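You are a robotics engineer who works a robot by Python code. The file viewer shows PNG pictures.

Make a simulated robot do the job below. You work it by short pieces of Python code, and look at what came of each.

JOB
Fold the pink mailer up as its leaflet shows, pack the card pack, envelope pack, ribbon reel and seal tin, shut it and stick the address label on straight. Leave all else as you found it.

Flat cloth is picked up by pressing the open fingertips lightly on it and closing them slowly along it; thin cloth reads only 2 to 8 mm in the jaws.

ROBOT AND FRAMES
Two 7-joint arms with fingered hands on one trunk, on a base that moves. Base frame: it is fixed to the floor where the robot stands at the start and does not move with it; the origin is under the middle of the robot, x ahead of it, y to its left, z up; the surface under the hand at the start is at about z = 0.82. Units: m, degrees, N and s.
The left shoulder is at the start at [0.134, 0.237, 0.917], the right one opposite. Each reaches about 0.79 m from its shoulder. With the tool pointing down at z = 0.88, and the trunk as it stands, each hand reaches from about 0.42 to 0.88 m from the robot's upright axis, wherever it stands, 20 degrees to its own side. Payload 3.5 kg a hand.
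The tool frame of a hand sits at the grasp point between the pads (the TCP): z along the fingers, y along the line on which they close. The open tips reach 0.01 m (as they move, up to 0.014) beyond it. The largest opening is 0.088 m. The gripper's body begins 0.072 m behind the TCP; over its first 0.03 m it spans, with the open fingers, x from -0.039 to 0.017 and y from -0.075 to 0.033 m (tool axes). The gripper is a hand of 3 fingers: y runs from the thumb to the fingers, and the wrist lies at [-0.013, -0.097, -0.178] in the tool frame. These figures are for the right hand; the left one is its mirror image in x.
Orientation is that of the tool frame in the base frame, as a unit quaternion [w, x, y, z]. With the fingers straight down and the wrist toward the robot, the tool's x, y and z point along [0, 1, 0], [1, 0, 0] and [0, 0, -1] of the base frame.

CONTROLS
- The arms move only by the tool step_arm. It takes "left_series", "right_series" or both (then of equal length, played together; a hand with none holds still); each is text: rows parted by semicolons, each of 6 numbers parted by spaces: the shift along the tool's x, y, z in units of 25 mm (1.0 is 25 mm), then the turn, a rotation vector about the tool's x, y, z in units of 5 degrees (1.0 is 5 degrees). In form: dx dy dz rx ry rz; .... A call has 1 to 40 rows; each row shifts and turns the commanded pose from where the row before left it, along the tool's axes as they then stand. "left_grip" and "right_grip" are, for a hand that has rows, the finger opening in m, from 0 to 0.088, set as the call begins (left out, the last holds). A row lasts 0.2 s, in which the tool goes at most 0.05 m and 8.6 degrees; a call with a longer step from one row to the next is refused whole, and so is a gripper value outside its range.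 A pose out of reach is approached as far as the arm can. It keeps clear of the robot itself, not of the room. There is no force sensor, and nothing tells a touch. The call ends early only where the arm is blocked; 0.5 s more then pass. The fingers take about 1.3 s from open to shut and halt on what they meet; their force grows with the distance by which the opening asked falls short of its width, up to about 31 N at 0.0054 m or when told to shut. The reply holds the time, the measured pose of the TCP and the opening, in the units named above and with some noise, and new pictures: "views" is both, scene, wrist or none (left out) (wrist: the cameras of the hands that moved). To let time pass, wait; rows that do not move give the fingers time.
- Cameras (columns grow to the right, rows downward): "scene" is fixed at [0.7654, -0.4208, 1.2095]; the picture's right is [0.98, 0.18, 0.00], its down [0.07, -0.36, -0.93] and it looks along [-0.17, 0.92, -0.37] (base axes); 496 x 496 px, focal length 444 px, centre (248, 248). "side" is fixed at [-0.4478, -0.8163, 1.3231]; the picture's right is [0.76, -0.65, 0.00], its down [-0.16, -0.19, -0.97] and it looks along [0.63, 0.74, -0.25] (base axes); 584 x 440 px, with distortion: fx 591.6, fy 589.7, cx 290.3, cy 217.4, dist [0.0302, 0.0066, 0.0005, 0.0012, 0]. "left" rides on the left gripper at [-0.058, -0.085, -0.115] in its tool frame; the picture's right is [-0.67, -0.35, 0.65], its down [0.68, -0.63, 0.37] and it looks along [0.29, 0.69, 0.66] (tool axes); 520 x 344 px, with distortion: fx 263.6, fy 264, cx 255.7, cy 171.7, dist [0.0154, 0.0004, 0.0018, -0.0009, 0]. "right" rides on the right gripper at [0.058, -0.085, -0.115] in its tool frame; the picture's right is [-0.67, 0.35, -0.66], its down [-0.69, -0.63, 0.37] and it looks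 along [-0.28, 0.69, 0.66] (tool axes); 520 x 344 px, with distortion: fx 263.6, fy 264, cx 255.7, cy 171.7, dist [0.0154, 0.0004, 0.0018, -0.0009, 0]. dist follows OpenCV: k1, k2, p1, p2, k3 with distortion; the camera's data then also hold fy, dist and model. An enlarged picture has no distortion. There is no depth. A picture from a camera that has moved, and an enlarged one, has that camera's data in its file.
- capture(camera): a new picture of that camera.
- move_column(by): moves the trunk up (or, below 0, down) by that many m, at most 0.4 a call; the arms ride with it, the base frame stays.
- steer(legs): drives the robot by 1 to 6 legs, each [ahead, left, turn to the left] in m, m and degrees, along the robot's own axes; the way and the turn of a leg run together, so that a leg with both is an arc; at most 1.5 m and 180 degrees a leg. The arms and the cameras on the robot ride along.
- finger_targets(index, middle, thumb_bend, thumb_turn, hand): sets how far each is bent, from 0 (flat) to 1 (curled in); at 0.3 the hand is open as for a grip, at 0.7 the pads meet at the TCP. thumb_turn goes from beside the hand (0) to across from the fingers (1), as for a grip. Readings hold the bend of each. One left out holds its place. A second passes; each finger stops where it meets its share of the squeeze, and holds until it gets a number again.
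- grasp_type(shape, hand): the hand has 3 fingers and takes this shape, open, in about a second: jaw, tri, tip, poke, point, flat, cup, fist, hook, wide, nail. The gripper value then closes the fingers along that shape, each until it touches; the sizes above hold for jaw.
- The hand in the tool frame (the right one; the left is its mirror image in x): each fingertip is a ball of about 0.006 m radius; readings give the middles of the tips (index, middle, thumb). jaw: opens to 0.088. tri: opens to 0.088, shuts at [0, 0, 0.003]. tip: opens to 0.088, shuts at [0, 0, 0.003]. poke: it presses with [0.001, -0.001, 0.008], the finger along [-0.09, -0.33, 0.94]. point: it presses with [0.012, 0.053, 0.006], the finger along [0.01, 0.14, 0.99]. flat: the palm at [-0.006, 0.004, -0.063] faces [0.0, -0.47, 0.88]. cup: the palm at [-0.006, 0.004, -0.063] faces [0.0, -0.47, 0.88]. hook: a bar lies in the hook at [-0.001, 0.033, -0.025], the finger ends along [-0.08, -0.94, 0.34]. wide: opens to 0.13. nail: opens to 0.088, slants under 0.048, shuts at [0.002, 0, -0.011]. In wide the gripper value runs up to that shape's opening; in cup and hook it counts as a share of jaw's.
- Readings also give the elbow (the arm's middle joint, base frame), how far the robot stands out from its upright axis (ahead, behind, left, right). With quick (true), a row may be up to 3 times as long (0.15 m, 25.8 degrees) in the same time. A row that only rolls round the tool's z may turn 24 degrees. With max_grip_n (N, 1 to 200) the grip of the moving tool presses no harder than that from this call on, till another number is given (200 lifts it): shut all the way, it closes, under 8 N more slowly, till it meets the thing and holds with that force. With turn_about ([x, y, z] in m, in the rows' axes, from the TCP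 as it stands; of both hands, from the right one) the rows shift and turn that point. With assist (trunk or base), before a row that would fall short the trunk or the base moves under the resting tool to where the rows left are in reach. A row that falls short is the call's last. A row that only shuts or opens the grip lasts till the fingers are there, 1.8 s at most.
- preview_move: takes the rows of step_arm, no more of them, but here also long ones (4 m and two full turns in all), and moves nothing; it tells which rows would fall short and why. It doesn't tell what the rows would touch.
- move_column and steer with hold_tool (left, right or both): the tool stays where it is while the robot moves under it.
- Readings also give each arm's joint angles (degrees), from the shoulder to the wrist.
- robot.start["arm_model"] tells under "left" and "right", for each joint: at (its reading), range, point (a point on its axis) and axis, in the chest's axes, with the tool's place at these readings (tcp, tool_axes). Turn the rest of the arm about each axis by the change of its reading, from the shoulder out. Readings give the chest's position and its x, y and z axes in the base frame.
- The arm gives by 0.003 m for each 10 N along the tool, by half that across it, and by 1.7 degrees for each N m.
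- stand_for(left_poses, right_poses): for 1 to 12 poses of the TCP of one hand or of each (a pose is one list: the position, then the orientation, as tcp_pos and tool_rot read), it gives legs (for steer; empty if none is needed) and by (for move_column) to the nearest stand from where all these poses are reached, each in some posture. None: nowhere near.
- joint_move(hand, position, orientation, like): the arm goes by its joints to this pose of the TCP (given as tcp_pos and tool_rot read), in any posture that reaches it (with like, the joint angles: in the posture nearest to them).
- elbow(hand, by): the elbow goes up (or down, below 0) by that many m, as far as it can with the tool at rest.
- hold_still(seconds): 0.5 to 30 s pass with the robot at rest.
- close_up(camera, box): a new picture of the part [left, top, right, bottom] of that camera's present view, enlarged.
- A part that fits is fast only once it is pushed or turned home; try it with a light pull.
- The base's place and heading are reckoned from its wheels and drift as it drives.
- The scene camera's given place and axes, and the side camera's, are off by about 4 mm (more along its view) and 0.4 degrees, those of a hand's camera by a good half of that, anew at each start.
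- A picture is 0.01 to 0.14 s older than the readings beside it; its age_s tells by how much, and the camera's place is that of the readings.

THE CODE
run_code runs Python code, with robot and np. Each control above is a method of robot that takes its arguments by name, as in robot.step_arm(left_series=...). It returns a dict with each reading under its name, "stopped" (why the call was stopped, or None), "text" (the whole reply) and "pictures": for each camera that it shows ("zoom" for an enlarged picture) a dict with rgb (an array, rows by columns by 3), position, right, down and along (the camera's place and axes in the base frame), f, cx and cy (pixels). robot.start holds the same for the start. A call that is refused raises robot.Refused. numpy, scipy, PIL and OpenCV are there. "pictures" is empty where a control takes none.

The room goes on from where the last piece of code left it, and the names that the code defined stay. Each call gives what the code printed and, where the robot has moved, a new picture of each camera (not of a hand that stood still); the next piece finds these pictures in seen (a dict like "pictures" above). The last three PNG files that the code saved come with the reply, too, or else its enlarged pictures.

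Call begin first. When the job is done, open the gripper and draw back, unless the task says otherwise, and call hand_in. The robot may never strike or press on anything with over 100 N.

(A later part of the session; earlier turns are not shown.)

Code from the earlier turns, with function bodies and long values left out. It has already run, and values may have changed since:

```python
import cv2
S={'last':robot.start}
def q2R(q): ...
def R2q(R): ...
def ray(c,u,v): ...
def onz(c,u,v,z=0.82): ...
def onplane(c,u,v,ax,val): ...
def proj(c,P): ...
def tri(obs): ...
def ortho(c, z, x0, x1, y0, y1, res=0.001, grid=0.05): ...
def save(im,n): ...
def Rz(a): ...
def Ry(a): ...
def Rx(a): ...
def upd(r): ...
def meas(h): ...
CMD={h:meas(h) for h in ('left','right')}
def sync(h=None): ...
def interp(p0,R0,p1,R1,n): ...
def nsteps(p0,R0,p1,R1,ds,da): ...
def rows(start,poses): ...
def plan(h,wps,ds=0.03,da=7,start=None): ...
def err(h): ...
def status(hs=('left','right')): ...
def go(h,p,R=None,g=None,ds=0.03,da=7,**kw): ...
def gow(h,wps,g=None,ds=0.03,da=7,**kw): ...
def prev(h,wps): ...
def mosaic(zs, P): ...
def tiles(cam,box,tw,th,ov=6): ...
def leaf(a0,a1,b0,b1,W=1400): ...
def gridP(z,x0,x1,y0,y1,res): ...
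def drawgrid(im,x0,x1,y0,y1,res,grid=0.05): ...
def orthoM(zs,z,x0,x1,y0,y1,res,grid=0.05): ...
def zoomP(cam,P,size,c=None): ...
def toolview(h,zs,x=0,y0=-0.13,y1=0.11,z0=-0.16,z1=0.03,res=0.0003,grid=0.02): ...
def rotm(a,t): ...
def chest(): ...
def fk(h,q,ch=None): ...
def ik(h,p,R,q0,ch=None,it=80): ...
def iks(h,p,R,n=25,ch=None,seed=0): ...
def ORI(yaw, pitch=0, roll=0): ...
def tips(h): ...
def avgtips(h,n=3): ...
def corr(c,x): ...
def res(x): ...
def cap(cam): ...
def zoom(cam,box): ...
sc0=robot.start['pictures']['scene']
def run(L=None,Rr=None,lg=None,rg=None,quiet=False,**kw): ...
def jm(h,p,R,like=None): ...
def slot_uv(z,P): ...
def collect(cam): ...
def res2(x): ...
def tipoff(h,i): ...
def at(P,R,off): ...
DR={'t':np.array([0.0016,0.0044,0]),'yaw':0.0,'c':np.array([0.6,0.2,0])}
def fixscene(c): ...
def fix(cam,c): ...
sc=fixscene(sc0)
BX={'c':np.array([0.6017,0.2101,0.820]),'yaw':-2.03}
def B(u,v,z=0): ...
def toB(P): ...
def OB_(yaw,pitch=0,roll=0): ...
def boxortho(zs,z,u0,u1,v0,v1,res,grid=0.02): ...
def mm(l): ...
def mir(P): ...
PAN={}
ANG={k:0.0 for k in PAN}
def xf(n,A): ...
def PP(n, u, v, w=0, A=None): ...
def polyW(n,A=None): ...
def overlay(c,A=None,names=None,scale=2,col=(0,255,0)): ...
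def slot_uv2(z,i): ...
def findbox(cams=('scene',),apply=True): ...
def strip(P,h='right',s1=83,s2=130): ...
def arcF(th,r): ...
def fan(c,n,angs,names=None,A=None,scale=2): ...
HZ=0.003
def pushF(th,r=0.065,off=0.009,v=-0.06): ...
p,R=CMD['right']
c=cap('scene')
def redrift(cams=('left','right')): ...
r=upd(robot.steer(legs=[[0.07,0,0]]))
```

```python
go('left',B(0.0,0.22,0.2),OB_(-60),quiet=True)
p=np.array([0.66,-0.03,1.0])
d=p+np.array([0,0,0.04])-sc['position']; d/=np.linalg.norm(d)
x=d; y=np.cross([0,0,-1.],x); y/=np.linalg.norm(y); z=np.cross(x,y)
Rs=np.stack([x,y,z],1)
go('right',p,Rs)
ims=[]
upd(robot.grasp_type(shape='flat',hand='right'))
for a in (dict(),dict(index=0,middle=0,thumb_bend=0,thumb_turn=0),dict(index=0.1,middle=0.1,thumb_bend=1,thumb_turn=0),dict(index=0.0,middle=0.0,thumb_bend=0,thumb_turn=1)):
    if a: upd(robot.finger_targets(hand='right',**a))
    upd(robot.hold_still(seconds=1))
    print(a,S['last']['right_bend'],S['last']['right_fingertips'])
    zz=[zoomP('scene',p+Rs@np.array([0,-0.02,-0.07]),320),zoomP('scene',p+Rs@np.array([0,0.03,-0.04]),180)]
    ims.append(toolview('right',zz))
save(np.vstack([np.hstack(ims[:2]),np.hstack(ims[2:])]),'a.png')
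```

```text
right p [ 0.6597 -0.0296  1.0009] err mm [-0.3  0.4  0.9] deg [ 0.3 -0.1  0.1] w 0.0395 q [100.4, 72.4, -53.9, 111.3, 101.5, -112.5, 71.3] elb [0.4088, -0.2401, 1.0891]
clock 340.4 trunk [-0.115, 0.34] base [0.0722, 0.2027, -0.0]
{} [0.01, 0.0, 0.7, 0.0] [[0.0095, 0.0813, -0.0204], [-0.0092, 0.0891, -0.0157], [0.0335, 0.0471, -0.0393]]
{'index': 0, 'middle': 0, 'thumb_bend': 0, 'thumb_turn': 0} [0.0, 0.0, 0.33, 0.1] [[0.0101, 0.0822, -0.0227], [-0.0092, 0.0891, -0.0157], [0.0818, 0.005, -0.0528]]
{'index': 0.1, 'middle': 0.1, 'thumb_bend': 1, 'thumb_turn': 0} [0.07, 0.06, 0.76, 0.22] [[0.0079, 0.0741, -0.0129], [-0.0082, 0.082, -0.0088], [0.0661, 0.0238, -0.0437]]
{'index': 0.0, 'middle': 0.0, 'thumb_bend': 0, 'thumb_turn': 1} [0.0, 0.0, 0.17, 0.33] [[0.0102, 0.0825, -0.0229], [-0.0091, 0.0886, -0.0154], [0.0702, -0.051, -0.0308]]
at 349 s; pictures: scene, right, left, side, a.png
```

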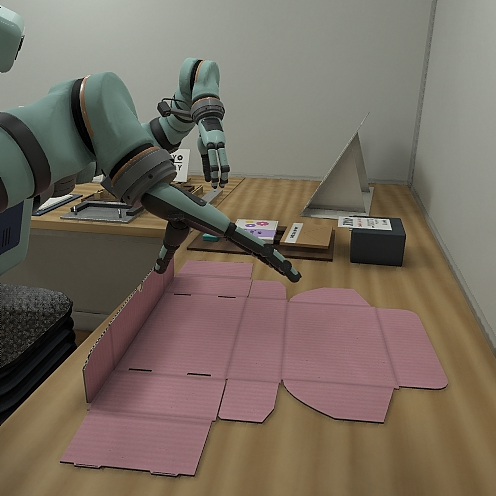

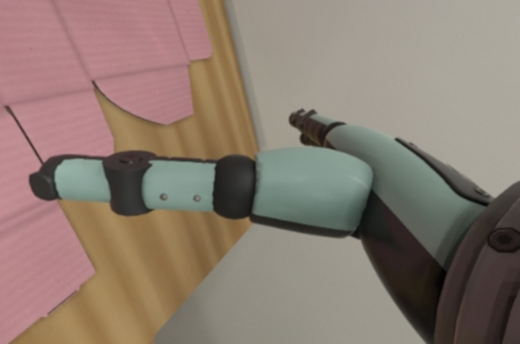

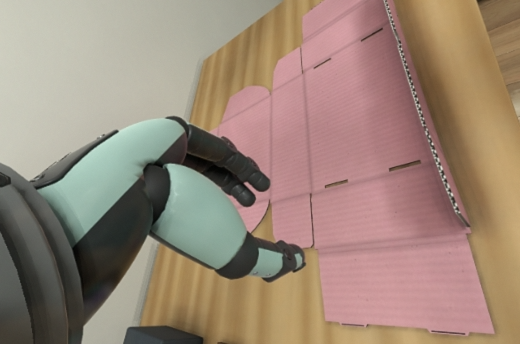

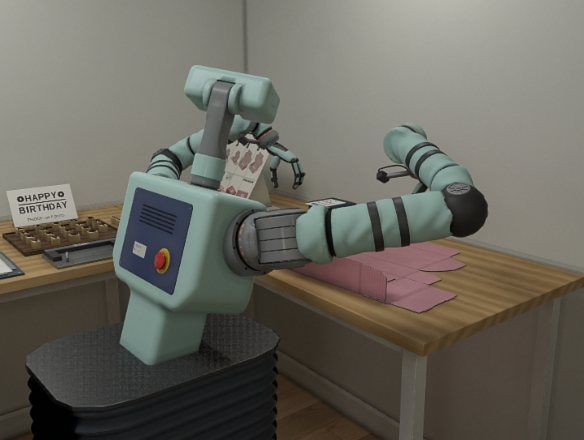

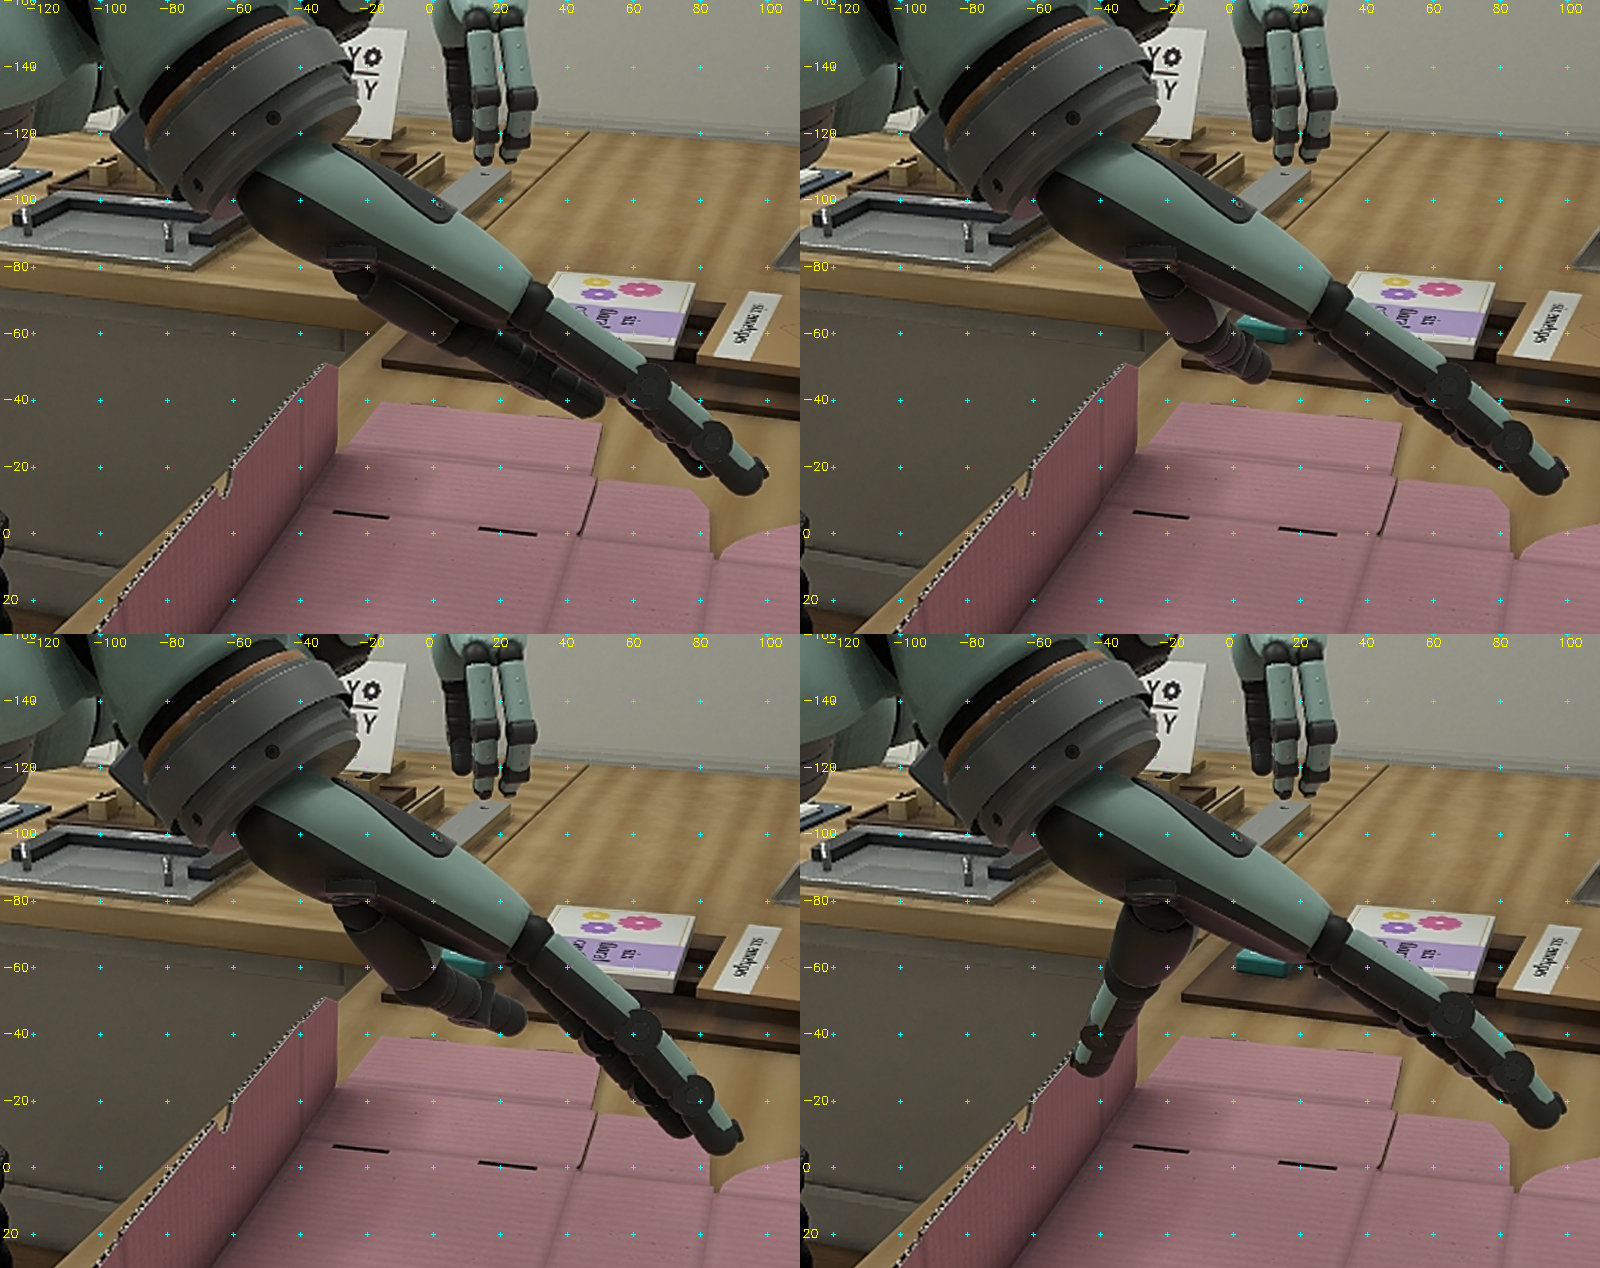

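```python
def chain(base,tip,L,c,sgn):
    base=np.array(base); tip=np.array(tip); d=tip-base; D=np.linalg.norm(d)
    best=None
    for b in np.radians(np.arange(0,115,1.)):
        a=np.array([0,b,b*(1+c)]); e=np.array([(L*np.cos(a)).sum(),(L*np.sin(a)).sum()])
        if best is None or abs(np.linalg.norm(e)-D)<best[0]: best=(abs(np.linalg.norm(e)-D),a,e)
    _,a,e=best; a=a-np.arctan2(e[1],e[0]); ex=d/D; ey=sgn*np.cross([1.,0,0],ex); ey/=max(np.linalg.norm(ey),1e-6)
    pts=[base]
    for l,t in zip(L,a): pts.append(pts[-1]+l*(np.cos(t)*ex+np.sin(t)*ey))
    pts[-1]=tip; return pts
def handspheres(h,ft=None):
    ft=np.array(ft if ft is not None else S['last'][h+'_fingertips'],float).copy()
    if h=='left': ft[:,0]*=-1
    out=[]
    def seg(a,b,r,n,name):
        for t in np.linspace(0,1,n): out.append((np.array(a)+(np.array(b)-np.array(a))*t,r,name))
    for nm,b,t,L,c,s in (('index',(0.010,0.024,-0.066),ft[0],np.array([0.038,0.023,0.015]),0.67,1),('middle',(-0.011,0.028,-0.067),ft[1],np.array([0.041,0.025,0.015]),0.67,1),('thumb',(0.003,-0.024,-0.074),ft[2],np.array([0.034,0.028,0.019]),1.5,-1)):
        p=chain(b,t,L,c,s)
        for k in range(3): seg(p[k],p[k+1],0.012 if (nm=='thumb' and k==0) else (0.0072 if k<2 else 0.0065),6,nm+str(k))
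    for x in (-0.013,0.008): seg((x,-0.04,-0.10),(x,0.02,-0.074),0.013,7,'palm')
    ax=np.array([0,0.602,0.799]); e2=np.cross(ax,[1.,0,0])
    for s in (-0.008,0.008):
        for a in np.arange(0,360,30): out.append((np.array([-0.010,-0.052,-0.124])+s*ax+0.028*(np.cos(np.radians(a))*np.array([1.,0,0])+np.sin(np.radians(a))*e2),0.010,'flange'))
    out.append((np.array([-0.013,-0.075,-0.15]),0.04,'wrist')); out.append((np.array([-0.013,-0.097,-0.178]),0.045,'wrist'))
    out.append((np.array([0.060,-0.090,-0.120]),0.019,'cam')); seg((0.055,-0.09,-0.125),(0.02,-0.07,-0.135),0.008,4,'cam')
    C=np.array([o[0] for o in out]); 
    if h=='left': C[:,0]*=-1
    return C,np.array([o[1] for o in out]),[o[2] for o in out]
def pdist(n,Pw,A):
    R,t=xf(n,A); Q=(toB(Pw)-t)@R; poly=PAN[n][3]; w=Q[:,2]-HZ+0.0014
    cn=(poly*1e4).astype(np.float32)
    d2=np.array([max(0,-cv2.pointPolygonTest(cn,(float(q[0]*1e4),float(q[1]*1e4)),True))/1e4 for q in Q])
    return np.sqrt(d2**2+w**2)-0.0014,w
def clear(h,pose,A=None,ft=None,thr=0.008,HS=None):
    C,r,nm=HS or handspheres(h,ft); Pw=pose[0]+C@pose[1].T; out=[]
    for n in PAN:
        d,w=pdist(n,Pw,A or ANG); d=d-r; i=d.argmin()
        if d[i]<thr: out.append('%s-%s %.0f%s'%(n,nm[i],d[i]*1000,'i' if w[i]>0 else 'o'))
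    d=Pw[:,2]-0.82-r; i=d.argmin()
    if d[i]<thr: out.append('table-%s %.0f'%(nm[i],d[i]*1000))
    return out
def handgap(pl,pr,fl=None,fr=None):
    C,r,n=handspheres('left',fl); C2,r2,n2=handspheres('right',fr)
    D=np.linalg.norm((pl[0]+C@pl[1].T)[:,None]-(pr[0]+C2@pr[1].T)[None],axis=2)-r[:,None]-r2[None]
    i,j=np.unravel_index(D.argmin(),D.shape); return round(D[i,j]*1000),n[i],n2[j]
def nailshape(h):
    upd(robot.grasp_type(shape='nail',hand=h))
    (run(L=[CMD[h]],lg=0.045,quiet=True,max_grip_n=200) if h=='left' else run(Rr=[CMD[h]],rg=0.045,quiet=True,max_grip_n=200))
    upd(robot.finger_targets(index=0.9,middle=0.93,hand=h)); print(h,S['last'][h+'_fingertips'])
def wideshape(h,g=0.11):
    upd(robot.grasp_type(shape='wide',hand=h))
    (run(L=[CMD[h]],lg=g,quiet=True,max_grip_n=200) if h=='left' else run(Rr=[CMD[h]],rg=g,quiet=True,max_grip_n=200))
    print(h,S['last'][h+'_fingertips'])
FT_FLAT=[[0.0095,0.0813,-0.0204],[-0.0092,0.0891,-0.0157],[0.0335,0.0471,-0.0393]]
nailshape('right'); wideshape('left')
oT=np.array([0.0003,-0.029,-0.011]); Re=OB_(85,0)
pl=(B(0.112,0.0,-0.001),OB_(-75)); pr=at(B(0.112,-0.205,0.0035),Re,oT)
print(clear('left',pl),clear('right',pr),handgap(pl,pr))
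prev('left',[(B(0.112,0.0,0.05),pl[1]),pl]); prev('right',[at(B(0.112,-0.205,0.06),Re,oT),pr]);
```

```text
right [[0.0041, -0.0113, -0.0287], [-0.0086, -0.0113, -0.0379], [0.0003, -0.0287, -0.011]]
left [[-0.0048, 0.0574, -0.0039], [0.0096, 0.0597, -0.0024], [0.0006, -0.0612, -0.0037]]
['back-middle2 -8o', 'table-middle2 -5'] ['beR-thumb2 4i', 'table-thumb2 -3'] (81, 'middle1', 'middle0')
every row is in reach
left fingertips at the last pose, as now bent (base frame): [[0.695, 0.135, 0.821], [0.709, 0.137, 0.82], [0.663, 0.25, 0.822]]
every row is in reach
right fingertips at the last pose, as now bent (base frame): [[0.69, 0.004, 0.845], [0.702, 0.006, 0.851], [0.693, -0.012, 0.824]]
at 355 s; pictures: scene, right, left, side
```

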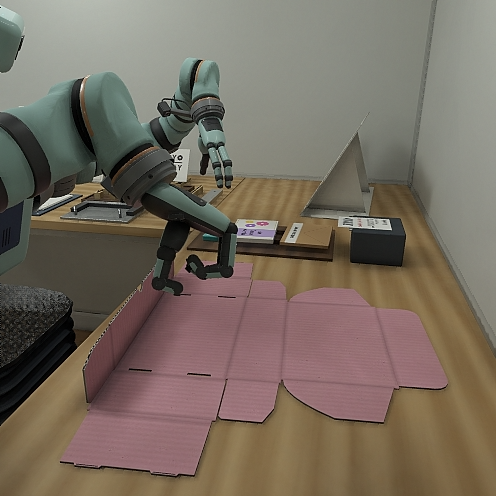

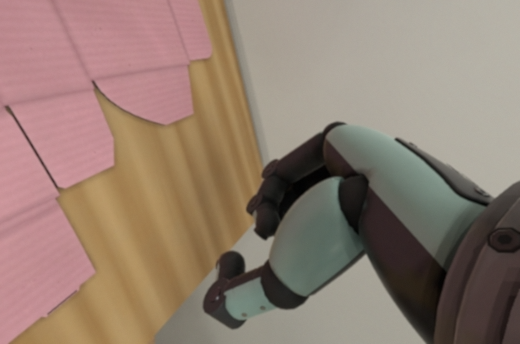

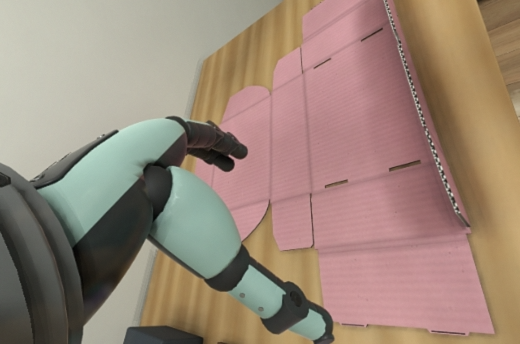

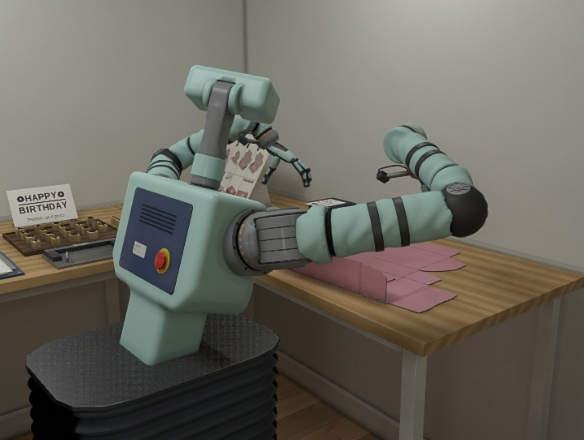

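```python
pl=(B(0.112,0.02,-0.001),OB_(-75))
run(plan('left',[(B(0.112,0.02,0.13),pl[1]),(B(0.112,0.02,0.02),pl[1])]),plan('right',[at(B(0.112,-0.208,0.10),Re,oT),at(B(0.112,-0.208,0.02),Re,oT)]))
go('left',pl[0],ds=0.006)
def tinfo(h,i=2): print(h,'err',np.round(err(h)[0]*1000,1),np.round(err(h)[1],1),'tipB',np.round(toB(tips(h)[i])*1000,1),S['last'][h+'_fingertips'][i])
tinfo('right')
for z in (0.008,0.006,0.0045):
    gow('right',[at(B(0.112,-0.206,z),Re,oT)],ds=0.004,quiet=True); tinfo('right')
ims=[]
for v in (-0.199,-0.195,-0.1915):
    gow('right',[at(B(0.112,v,0.0045),Re,oT)],ds=0.002,quiet=True); tinfo('right')
    ims.append(zoomP('right',tips('right')[2],150)['rgb'])
save(np.hstack(ims),'a.png')
```

```text
left p [0.6807 0.2119 0.8388] err mm [ 1.3 -0.9 -1.2] deg [ 0.1  0.  -0. ] w 0.1108 q [82.5, 35.6, -43.6, 82.0, 104.1, -85.9, 7.3] elb [0.4729, 0.5155, 0.9451]
right p [0.6942 0.0129 0.8283] err mm [ 1.3 -1.2 -0.7] deg [ 0.1 -0.1 -0. ] w 0.0111 q [76.1, 51.9, -37.6, 72.3, 131.5, -100.2, -26.7] elb [0.4383, -0.1943, 0.9541]
clock 358.3 trunk [-0.115, 0.34] base [0.0722, 0.2027, -0.0]
left p [0.6808 0.2119 0.823 ] err mm [ 1.4 -0.9  4. ] deg [-0.6 -0.4  0.1] w 0.1115 q [80.5, 34.9, -43.4, 81.6, 102.0, -83.6, 5.3] elb [0.4709, 0.517, 0.9318]
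clock 359.6 trunk [-0.115, 0.34] base [0.0722, 0.2027, -0.0]
right err [1.  0.1 1. ] [ 0.1 -0.1 -0. ] tipB [ 113.  -207.7   20.9] [0.0003, -0.0287, -0.011]
right err [ 0.8 -1.4  1.1] [ 0.1 -0.1 -0. ] tipB [ 112.7 -207.1    9. ] [0.0003, -0.0287, -0.011]
right err [ 1.3  0.3 -0.3] [-0.  -0.1  0.1] tipB [ 112.3 -204.3    5.2] [0.0015, -0.0276, -0.0105]
right err [1.4 0.3 1.1] [-0.2 -0.2 -0.1] tipB [ 112.2 -204.2    5.2] [0.0015, -0.0276, -0.0105]
right err [ 1.2 -2.   2.2] [-0.2 -0.2 -0. ] tipB [ 113.4 -201.1    6.9] [-0.0001, -0.0291, -0.0111]
right err [ 1.2 -1.5  2.4] [-0.2 -0.2 -0.1] tipB [ 113.1 -197.5    7.1] [0.0001, -0.03, -0.0111]
right err [ 1.1 -3.4  3.4] [-0.2 -0.3 -0.1] tipB [ 113.5 -196.5    7.8] [-0.0006, -0.0306, -0.0108]
at 366 s; pictures: scene, right, left, side, a.png
```

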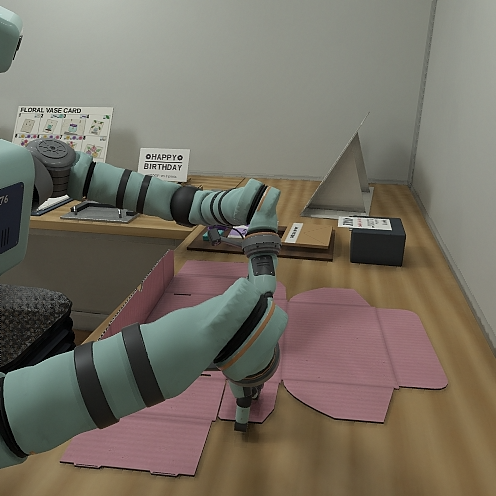

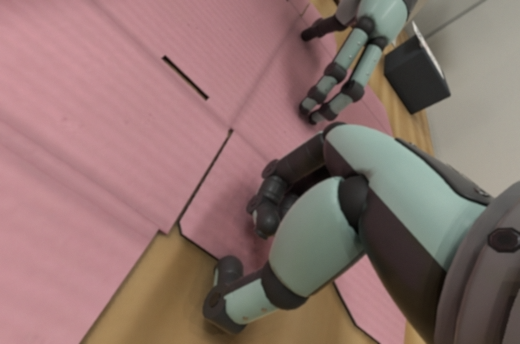

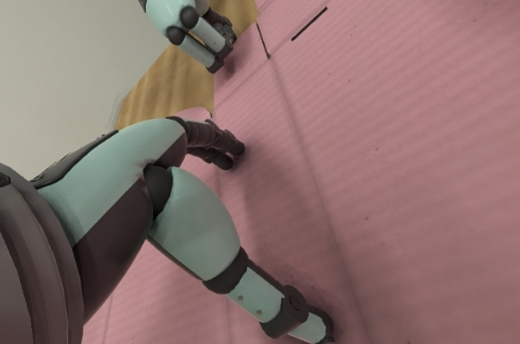

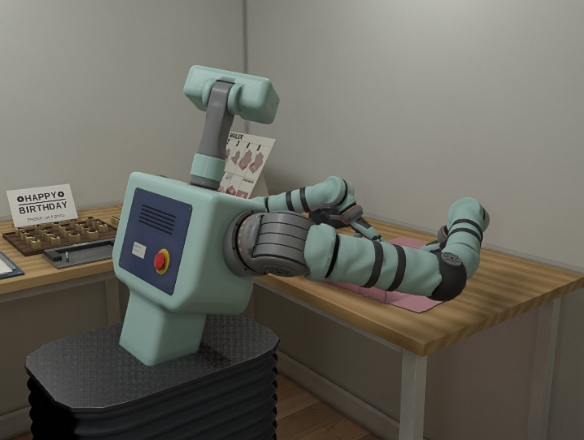

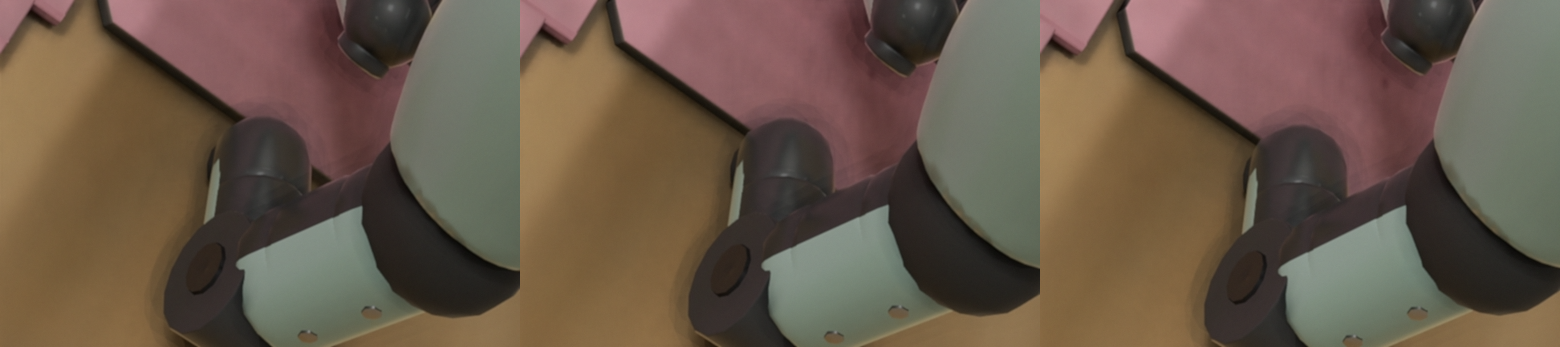

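```python
def arcS(s,vh,r,th,u):
    t=np.radians(th); return B(u,s*(vh+r*np.cos(t)+0.003),0.002+r*np.sin(t)+0.005)
gow('right',[at(B(0.112,-0.191,0.008),Re,oT),at(B(0.112,-0.191,0.012),Re,oT)]+[at(arcS(-1,0.117,0.0712,th,0.112),Re,oT) for th in (8,12,16,20)],ds=0.002,quiet=True); tinfo('right')
a=cap('right')['rgb']
gow('right',[at(arcS(-1,0.117,0.0716,th,0.112),Re,oT) for th in range(24,57,4)],ds=0.004,quiet=True); tinfo('right')
b=cap('right')['rgb']
save(np.hstack([a,b]),'a.png')
```

```text
right err [ 1.5 -3.5  1. ] [-0.1 -0.2 -0.1] tipB [ 113.3 -192.5   31.2] [0.0, -0.0311, -0.0097]
right err [ 0.6 -2.5  3.9] [-0.2 -0.2 -0.1] tipB [ 111.5 -164.4   70.4] [0.0009, -0.031, -0.011]
at 373 s; pictures: scene, right, side, a.png
```

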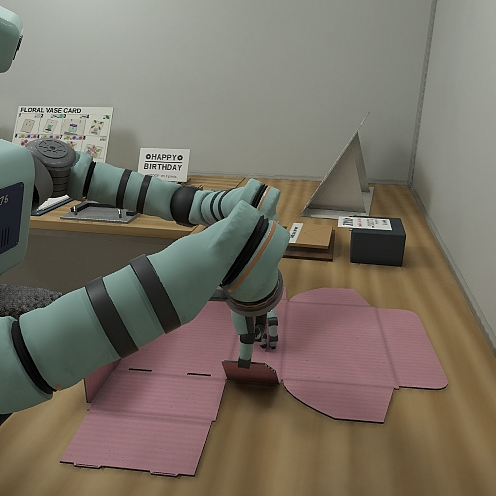

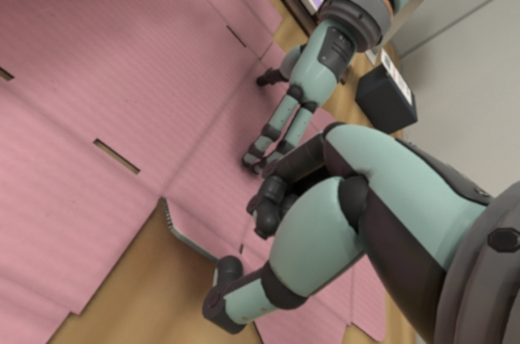

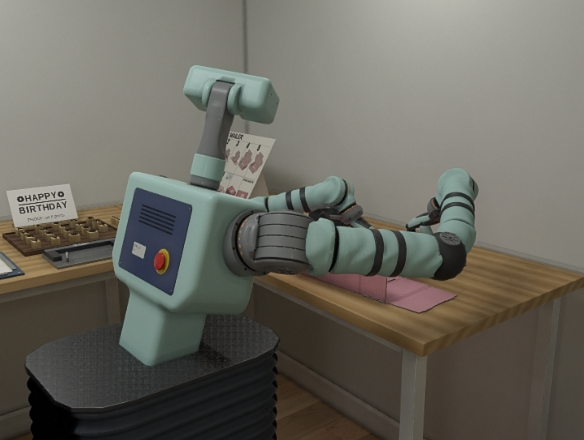

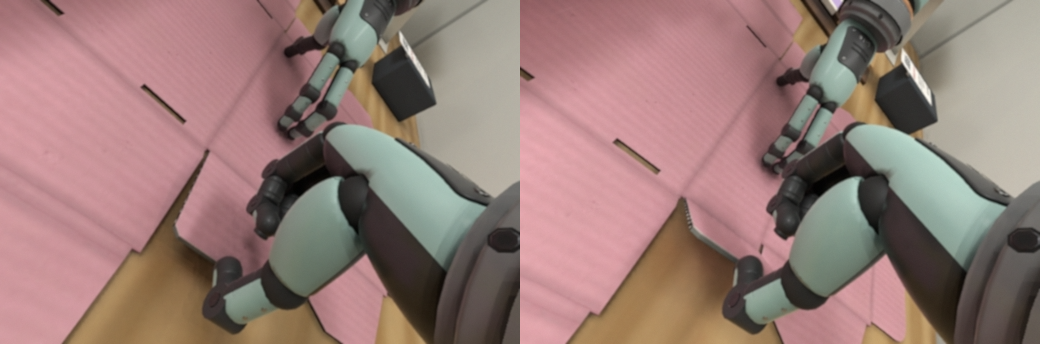

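```python
gow('right',[at(B(0.112,-0.172,0.082),Re,oT),at(B(0.112,-0.24,0.11),Re,oT)],ds=0.01,quiet=True)
go('left',B(0.112,0.02,0.025),ds=0.01,quiet=True)
go('left',B(0.02,0.0,0.025),OB_(-80),ds=0.02,quiet=True)
go('left',B(0.02,0.0,-0.001),ds=0.006)
go('right',B(0.10,-0.30,0.12),OB_(88,10),quiet=True)
upd(robot.grasp_type(shape='flat',hand='right')); upd(robot.hold_still(seconds=1.0)); print(S['last']['right_fingertips'])
findbox(('scene',))
save(fan(zoom('scene',[170,300,330,460]),'beR',[10,20,30]),'a.png')
oM=np.array(FT_FLAT[1])
def backpose(th,yaw,pitch,roll=0,r=0.060,v=-0.095):
    # place the finger pair so that the nearer tip just touches the wall's outer face
    R=OB_(yaw,pitch,roll); t=np.radians(th); d=np.array([np.cos(t),0,np.sin(t)]); n=np.array([np.sin(t),0,-np.cos(t)])
    Rb=Rz(-BX['yaw'])@R; rel=Rb@(np.array(FT_FLAT[0])-oM)
    off=0.003+0.0065+max(0,-(rel@n))
    c=np.array([0.080,v,HZ])+r*d+off*n
    return at(B(*c),R,oM)
path=[]
for th in (12,20,30,45,60,75,90,105,120,130):
    yaw=np.interp(th,[12,60,130],[90,100,105]); P=backpose(th,yaw,12); path.append(P)
    A=dict(ANG,back=th,beR=25)
    print(th,clear('right',P,A,FT_FLAT,0.004),handgap(CMD['left'],P,None,FT_FLAT),clear('left',CMD['left'],A)[1:])
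R0=OB_(90,12)
prev('right',[at(B(0.138,-0.22,0.009),R0,oM),at(B(0.138,-0.10,0.009),R0,oM)]+path);
```

```text
left p [0.5891 0.188  0.8225] err mm [0.5 0.1 3.5] deg [-0.7 -0.5 -0.1] w 0.1122 q [76.4, 37.7, -45.9, 102.6, 98.9, -84.7, 18.0] elb [0.4582, 0.5375, 0.9186]
clock 379.8 trunk [-0.115, 0.34] base [0.0721, 0.2027, -0.0]
[[0.01, 0.0808, -0.02], [-0.0093, 0.0894, -0.0165], [0.0337, 0.0472, -0.04]]
too few
12 ['back-middle1 -8i', 'lid-middle1 3i', 'beR-palm -14i', 'table-middle2 -7'] (80, 'middle1', 'index2') ['table-middle2 -4']
20 ['back-index2 -7i', 'lid-middle1 1o', 'beR-palm -14i', 'dustR-middle1 4o', 'table-middle2 -0'] (80, 'middle1', 'index2') ['table-middle2 -4']
30 ['back-index2 -8o', 'lid-middle1 1o', 'beR-index0 -8i', 'dustR-middle0 -1o'] (80, 'middle1', 'index2') ['table-middle2 -4']
45 ['back-index1 -8o', 'beR-index1 -9o', 'dustR-middle0 -1o'] (79, 'middle1', 'index2') ['table-middle2 -4']
60 ['back-index1 -5o', 'lid-index1 4o', 'beR-thumb2 -6o', 'dustR-index0 -2i'] (76, 'middle1', 'index2') ['table-middle2 -4']
75 ['back-index1 -2o', 'lid-index1 2o', 'beR-thumb2 -4o', 'dustR-index0 -2o'] (69, 'middle0', 'index2') ['table-middle2 -4']
90 ['back-index2 0o', 'lid-index2 3o', 'beR-thumb2 -0o', 'dustR-index1 3o'] (60, 'middle0', 'index2') ['table-middle2 -4']
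105 ['back-index2 0o', 'lid-index2 3o'] (52, 'middle0', 'index2') ['lid-wrist -28i', 'tuck-wrist 2i', 'dustL-wrist -24i', 'table-middle2 -4']
120 ['back-index2 0o', 'lid-index2 1o', 'dustR-thumb2 2o'] (39, 'middle0', 'middle2') ['back-palm -6i', 'lid-wrist -22o', 'dustL-wrist -14o', 'table-middle2 -4']
130 ['back-index2 0o', 'lid-index2 1o', 'dustR-thumb2 2o'] (32, 'middle0', 'middle2') ['back-middle0 -8o', 'lid-palm -14o', 'table-middle2 -4']
every row is in reach
right fingertips at the last pose, as now bent (base frame): [[0.616, 0.079, 0.884], [0.631, 0.093, 0.882], [0.605, 0.036, 0.897]]
at 383 s; pictures: scene, right, left, side, a.png
```

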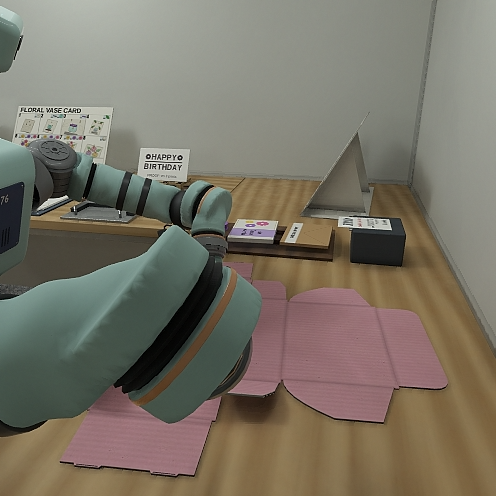

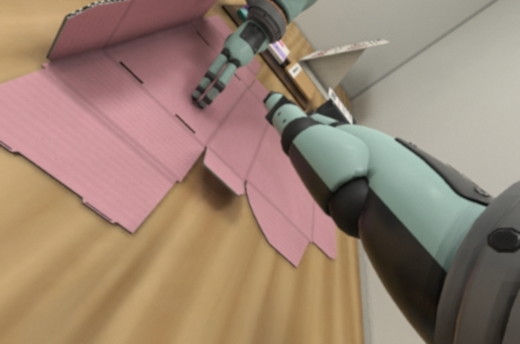

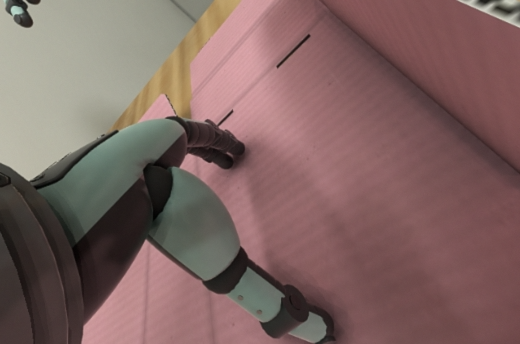

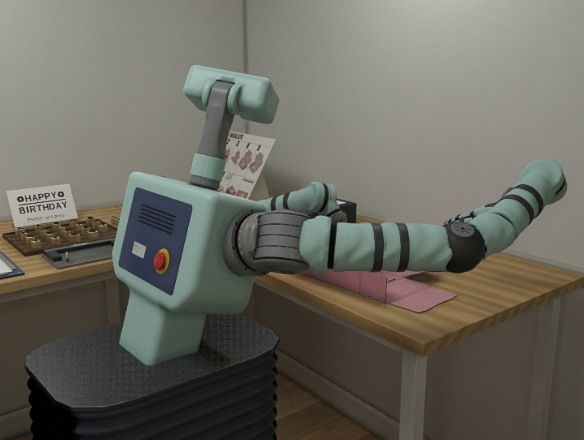

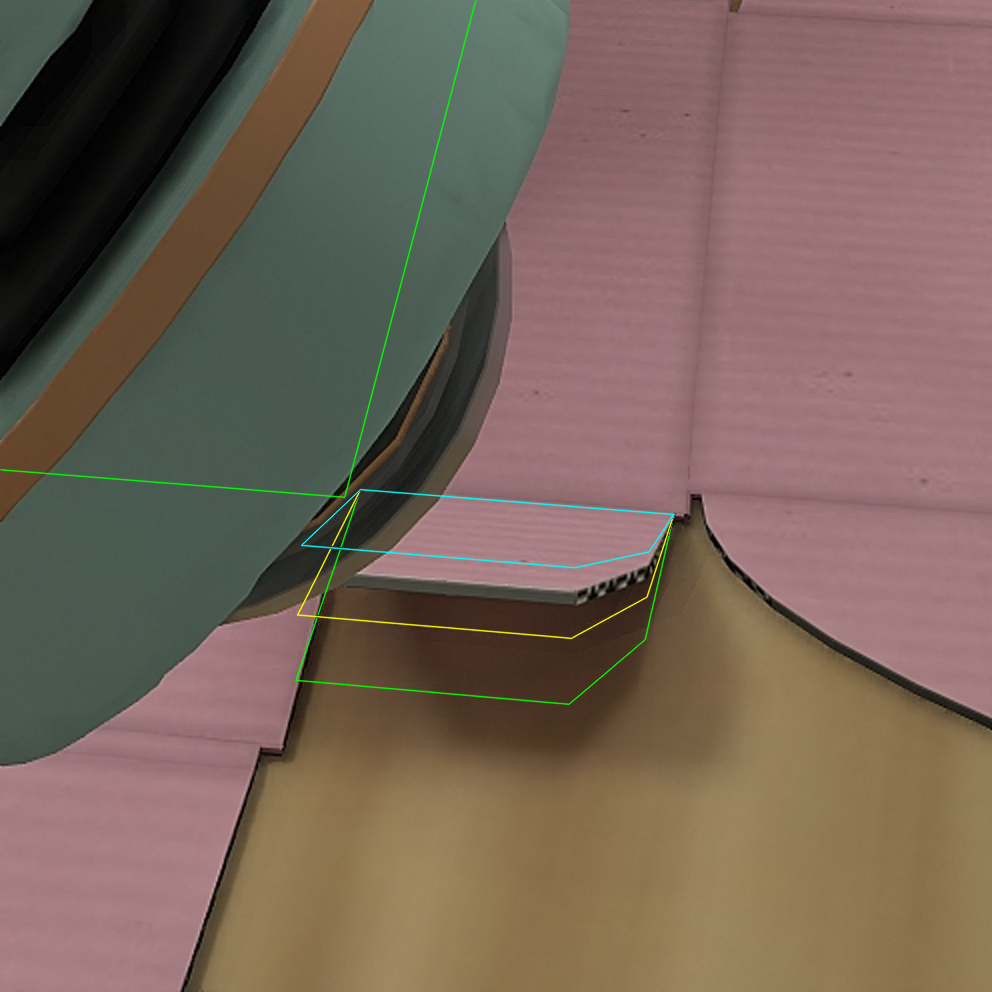

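```python
ANG['beR']=26
upd(robot.elbow(hand='left',by=0.06)); status(['left'])
R0=OB_(90,12)
gow('right',[at(B(0.138,-0.225,0.05),R0,oM),at(B(0.138,-0.215,0.010),R0,oM)],ds=0.015); tinfo('right',1)
ims=[]
for v,z in ((-0.16,0.009),(-0.14,0.009),(-0.128,0.010),(-0.118,0.012)):
    gow('right',[at(B(0.138,v,z),R0,oM)],ds=0.006,quiet=True); tinfo('right',1)
    ims.append(np.vstack([zoom('scene',[190,300,330,440])['rgb'],zoomP('right',B(0.12,-0.13,0.01),200)['rgb'][:340,:496]]))
save(np.hstack(ims),'a.png')
```

```text
left p [0.5893 0.1867 0.8234] err mm [ 0.7 -1.2  4.4] deg [-0.8 -0.7 -0.1] w 0.1104 q [86.5, 45.2, -60.7, 103.2, 101.2, -68.6, 15.3] elb [0.4719, 0.5565, 0.9747]
clock 384.0 trunk [-0.115, 0.34] base [0.0722, 0.2027, -0.0]
right p [ 0.7151 -0.1078  0.7968] err mm [ 1.8 -3.1  0.7] deg [-0.2  0.1  0.3] w 0.0 q [79.0, 46.9, -26.8, 29.6, 145.5, -124.5, -52.8] elb [0.453, -0.1712, 0.9614]
clock 386.7 trunk [-0.115, 0.34] base [0.0722, 0.2027, -0.0]
right err [ 1.8 -3.1  0.7] [-0.2  0.1  0.3] tipB [ 139.4 -217.9   11.3] [-0.0093, 0.0894, -0.0165]
right err [ 1.1 -0.6  1.6] [-0.2  0.   0.1] tipB [ 139.  -160.4   11.2] [-0.0093, 0.0894, -0.0165]
right err [ 0.4 -1.8  1.2] [-0.2  0.   0.1] tipB [ 138.2 -141.5   10.8] [-0.0093, 0.0894, -0.0165]
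right err [ 0.7 -2.   0.9] [-0.1  0.   0.1] tipB [ 138.7 -132.1    8.6] [-0.0095, 0.0866, -0.014]
right err [ 2.6 -2.6  1.3] [-0.3  0.1  0. ] tipB [ 141.5 -122.7    8.9] [-0.0102, 0.0862, -0.0123]
at 392 s; pictures: scene, right, side, a.png
```

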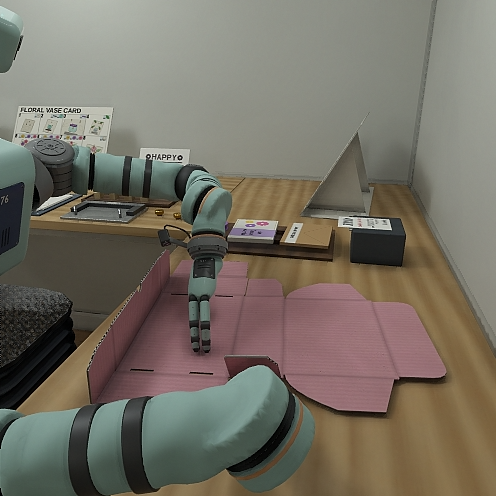

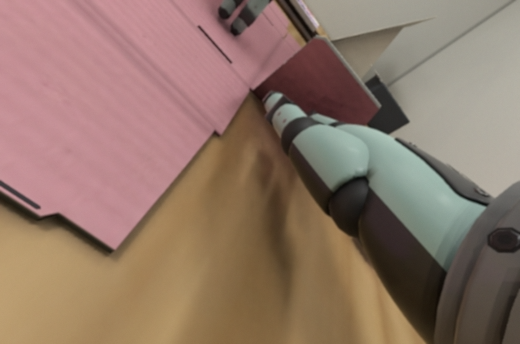

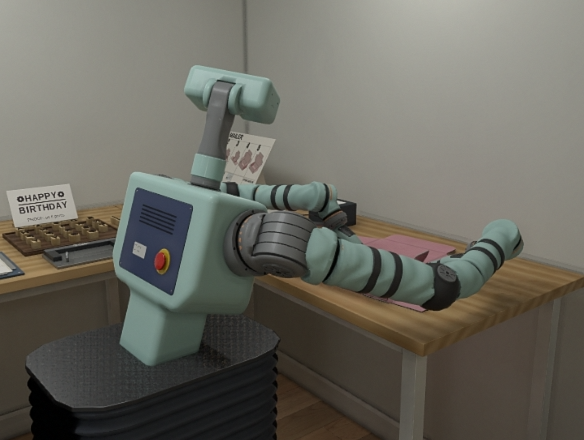

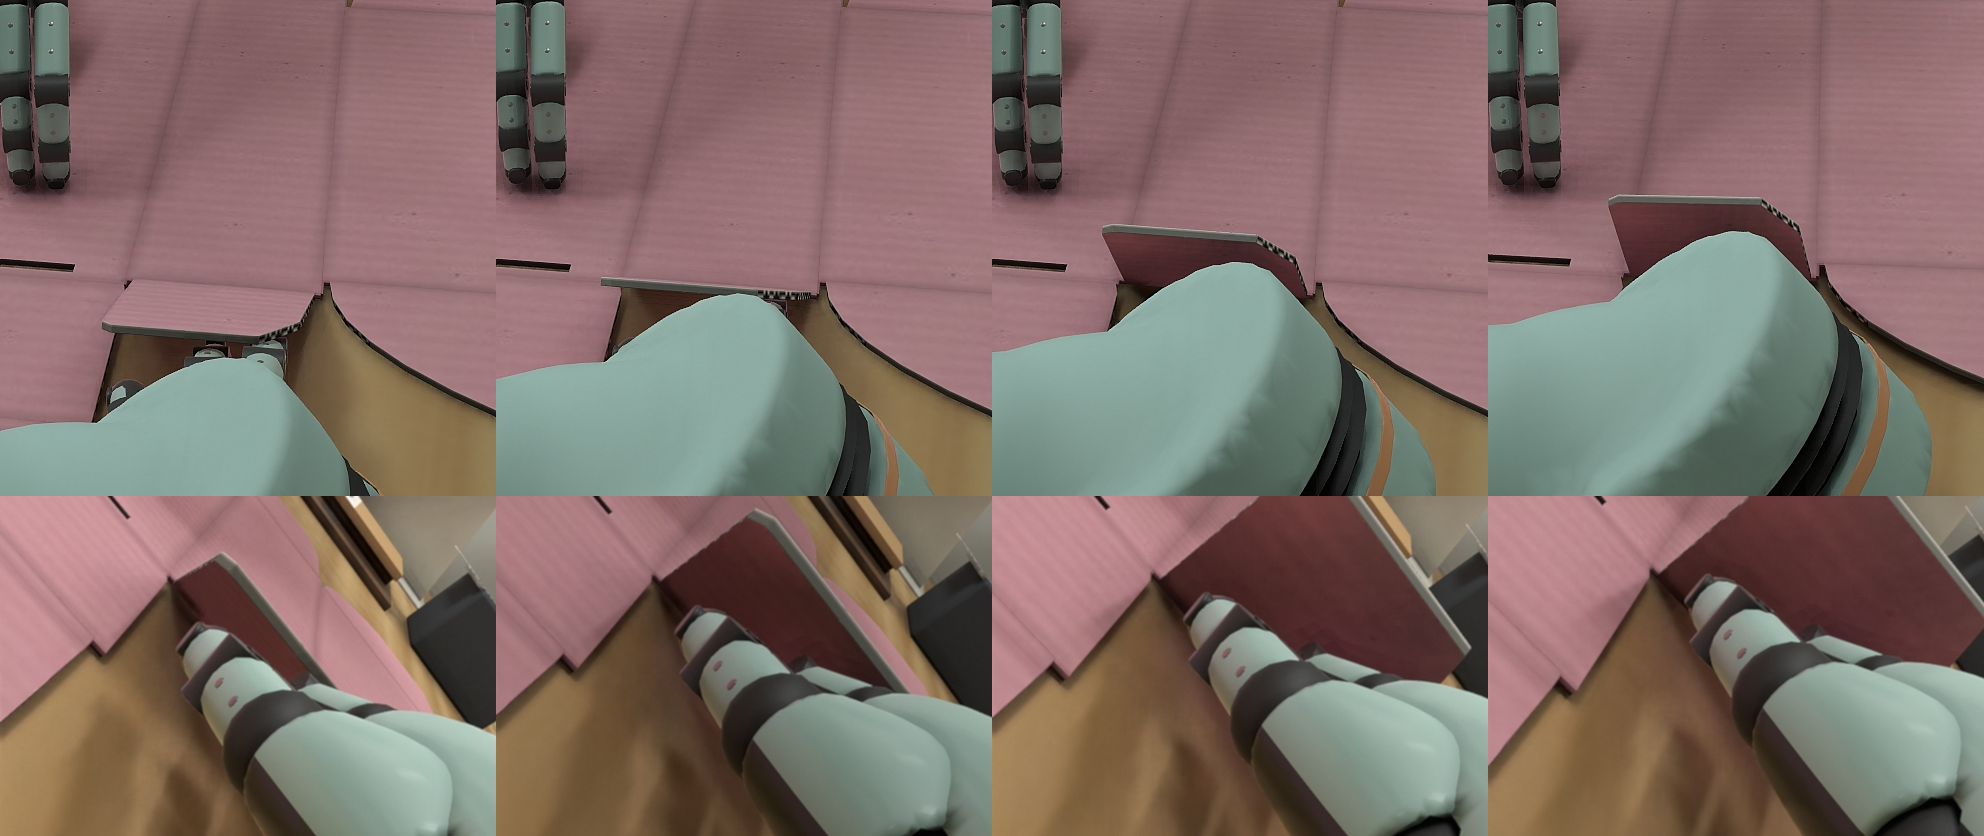

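```python
ims=[]
for v,z in ((-0.114,0.016),(-0.109,0.019)):
    gow('right',[at(B(0.138,v,z),R0,oM)],ds=0.003,quiet=True); tinfo('right',1)
    ims.append(np.vstack([zoom('scene',[190,260,390,460])['rgb'],cap('right')['rgb'][:340,:496]]))
save(np.hstack(ims),'a.png'); save(cap('left')['rgb'],'b.png')
```

```text
right err [ 1.5 -2.1  2.2] [-0.2  0.   0.1] tipB [ 138.2 -113.1   24.9] [-0.0082, 0.0934, -0.0219]
right err [ 1.3 -1.4  1.6] [ 0.2 -0.1  0.2] tipB [ 138.5 -110.4   25.9] [-0.0089, 0.0903, -0.0206]
at 394 s; pictures: scene, right, side, a.png, b.png
```

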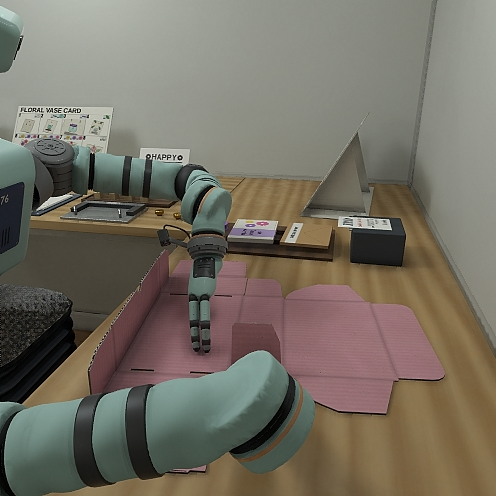

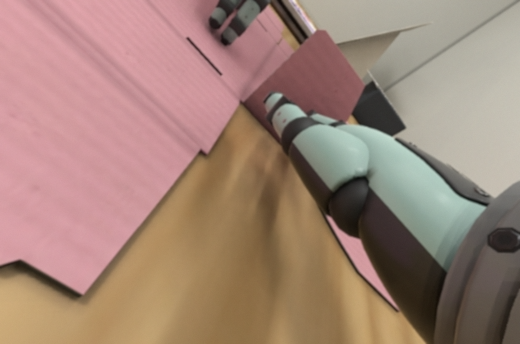

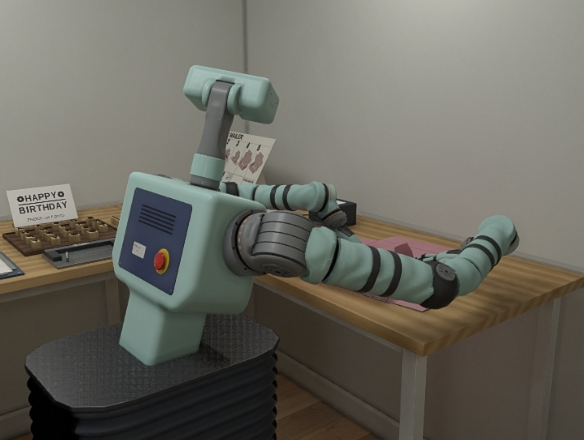

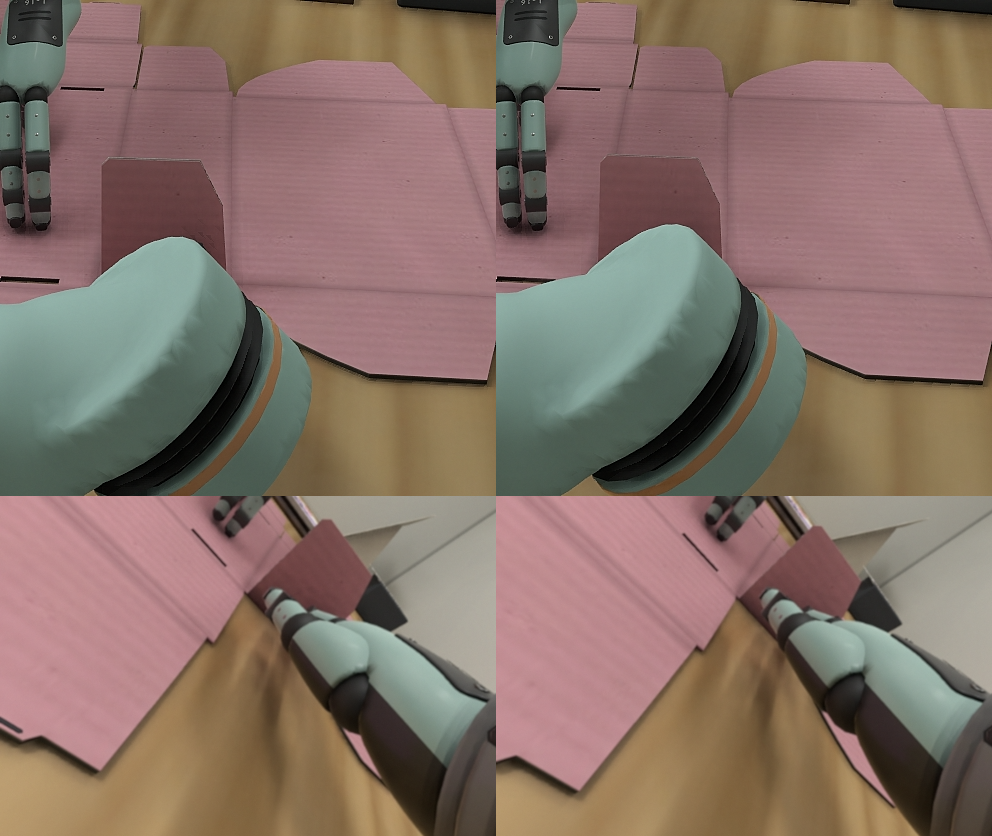

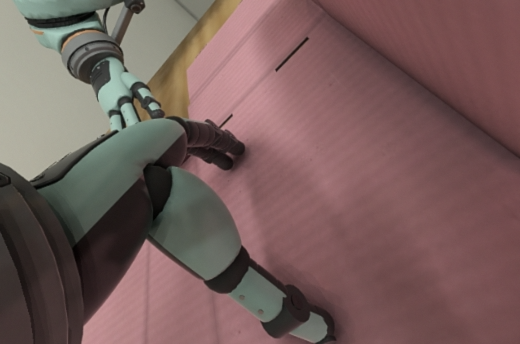

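```python
gow('right',[at(B(0.138,-0.16,0.02),R0,oM),at(B(0.138,-0.22,0.04),R0,oM),at(B(0.10,-0.22,0.12),R0,oM)],ds=0.015,quiet=True)
go('right',B(0.0,-0.26,0.16),OB_(60,0),quiet=True)
upd(robot.grasp_type(shape='tip',hand='right'))
run(Rr=[CMD['right']],rg=0.06,quiet=True); print(S['last']['right_fingertips'])
findbox(('scene','right'))
save(fan(zoom('scene',[170,280,350,460]),'beR',[50,60,70]),'a.png')
```

```text
[[0.0, 0.0338, 0.0042], [-0.007, -0.0024, -0.0402], [0.0007, -0.0346, 0.0028]]
scene 0 [-7.2  4.2]; scene 1 [-7.4  0.1]; scene 2 [3.2 4.1]; scene 3 [3.  0.2]; right 2 [3.9 6.7]; right 3 [3.2 2.5]; 
box [0.5664 0.1896] 5.77
at 401 s; pictures: scene, right, side, a.png
```

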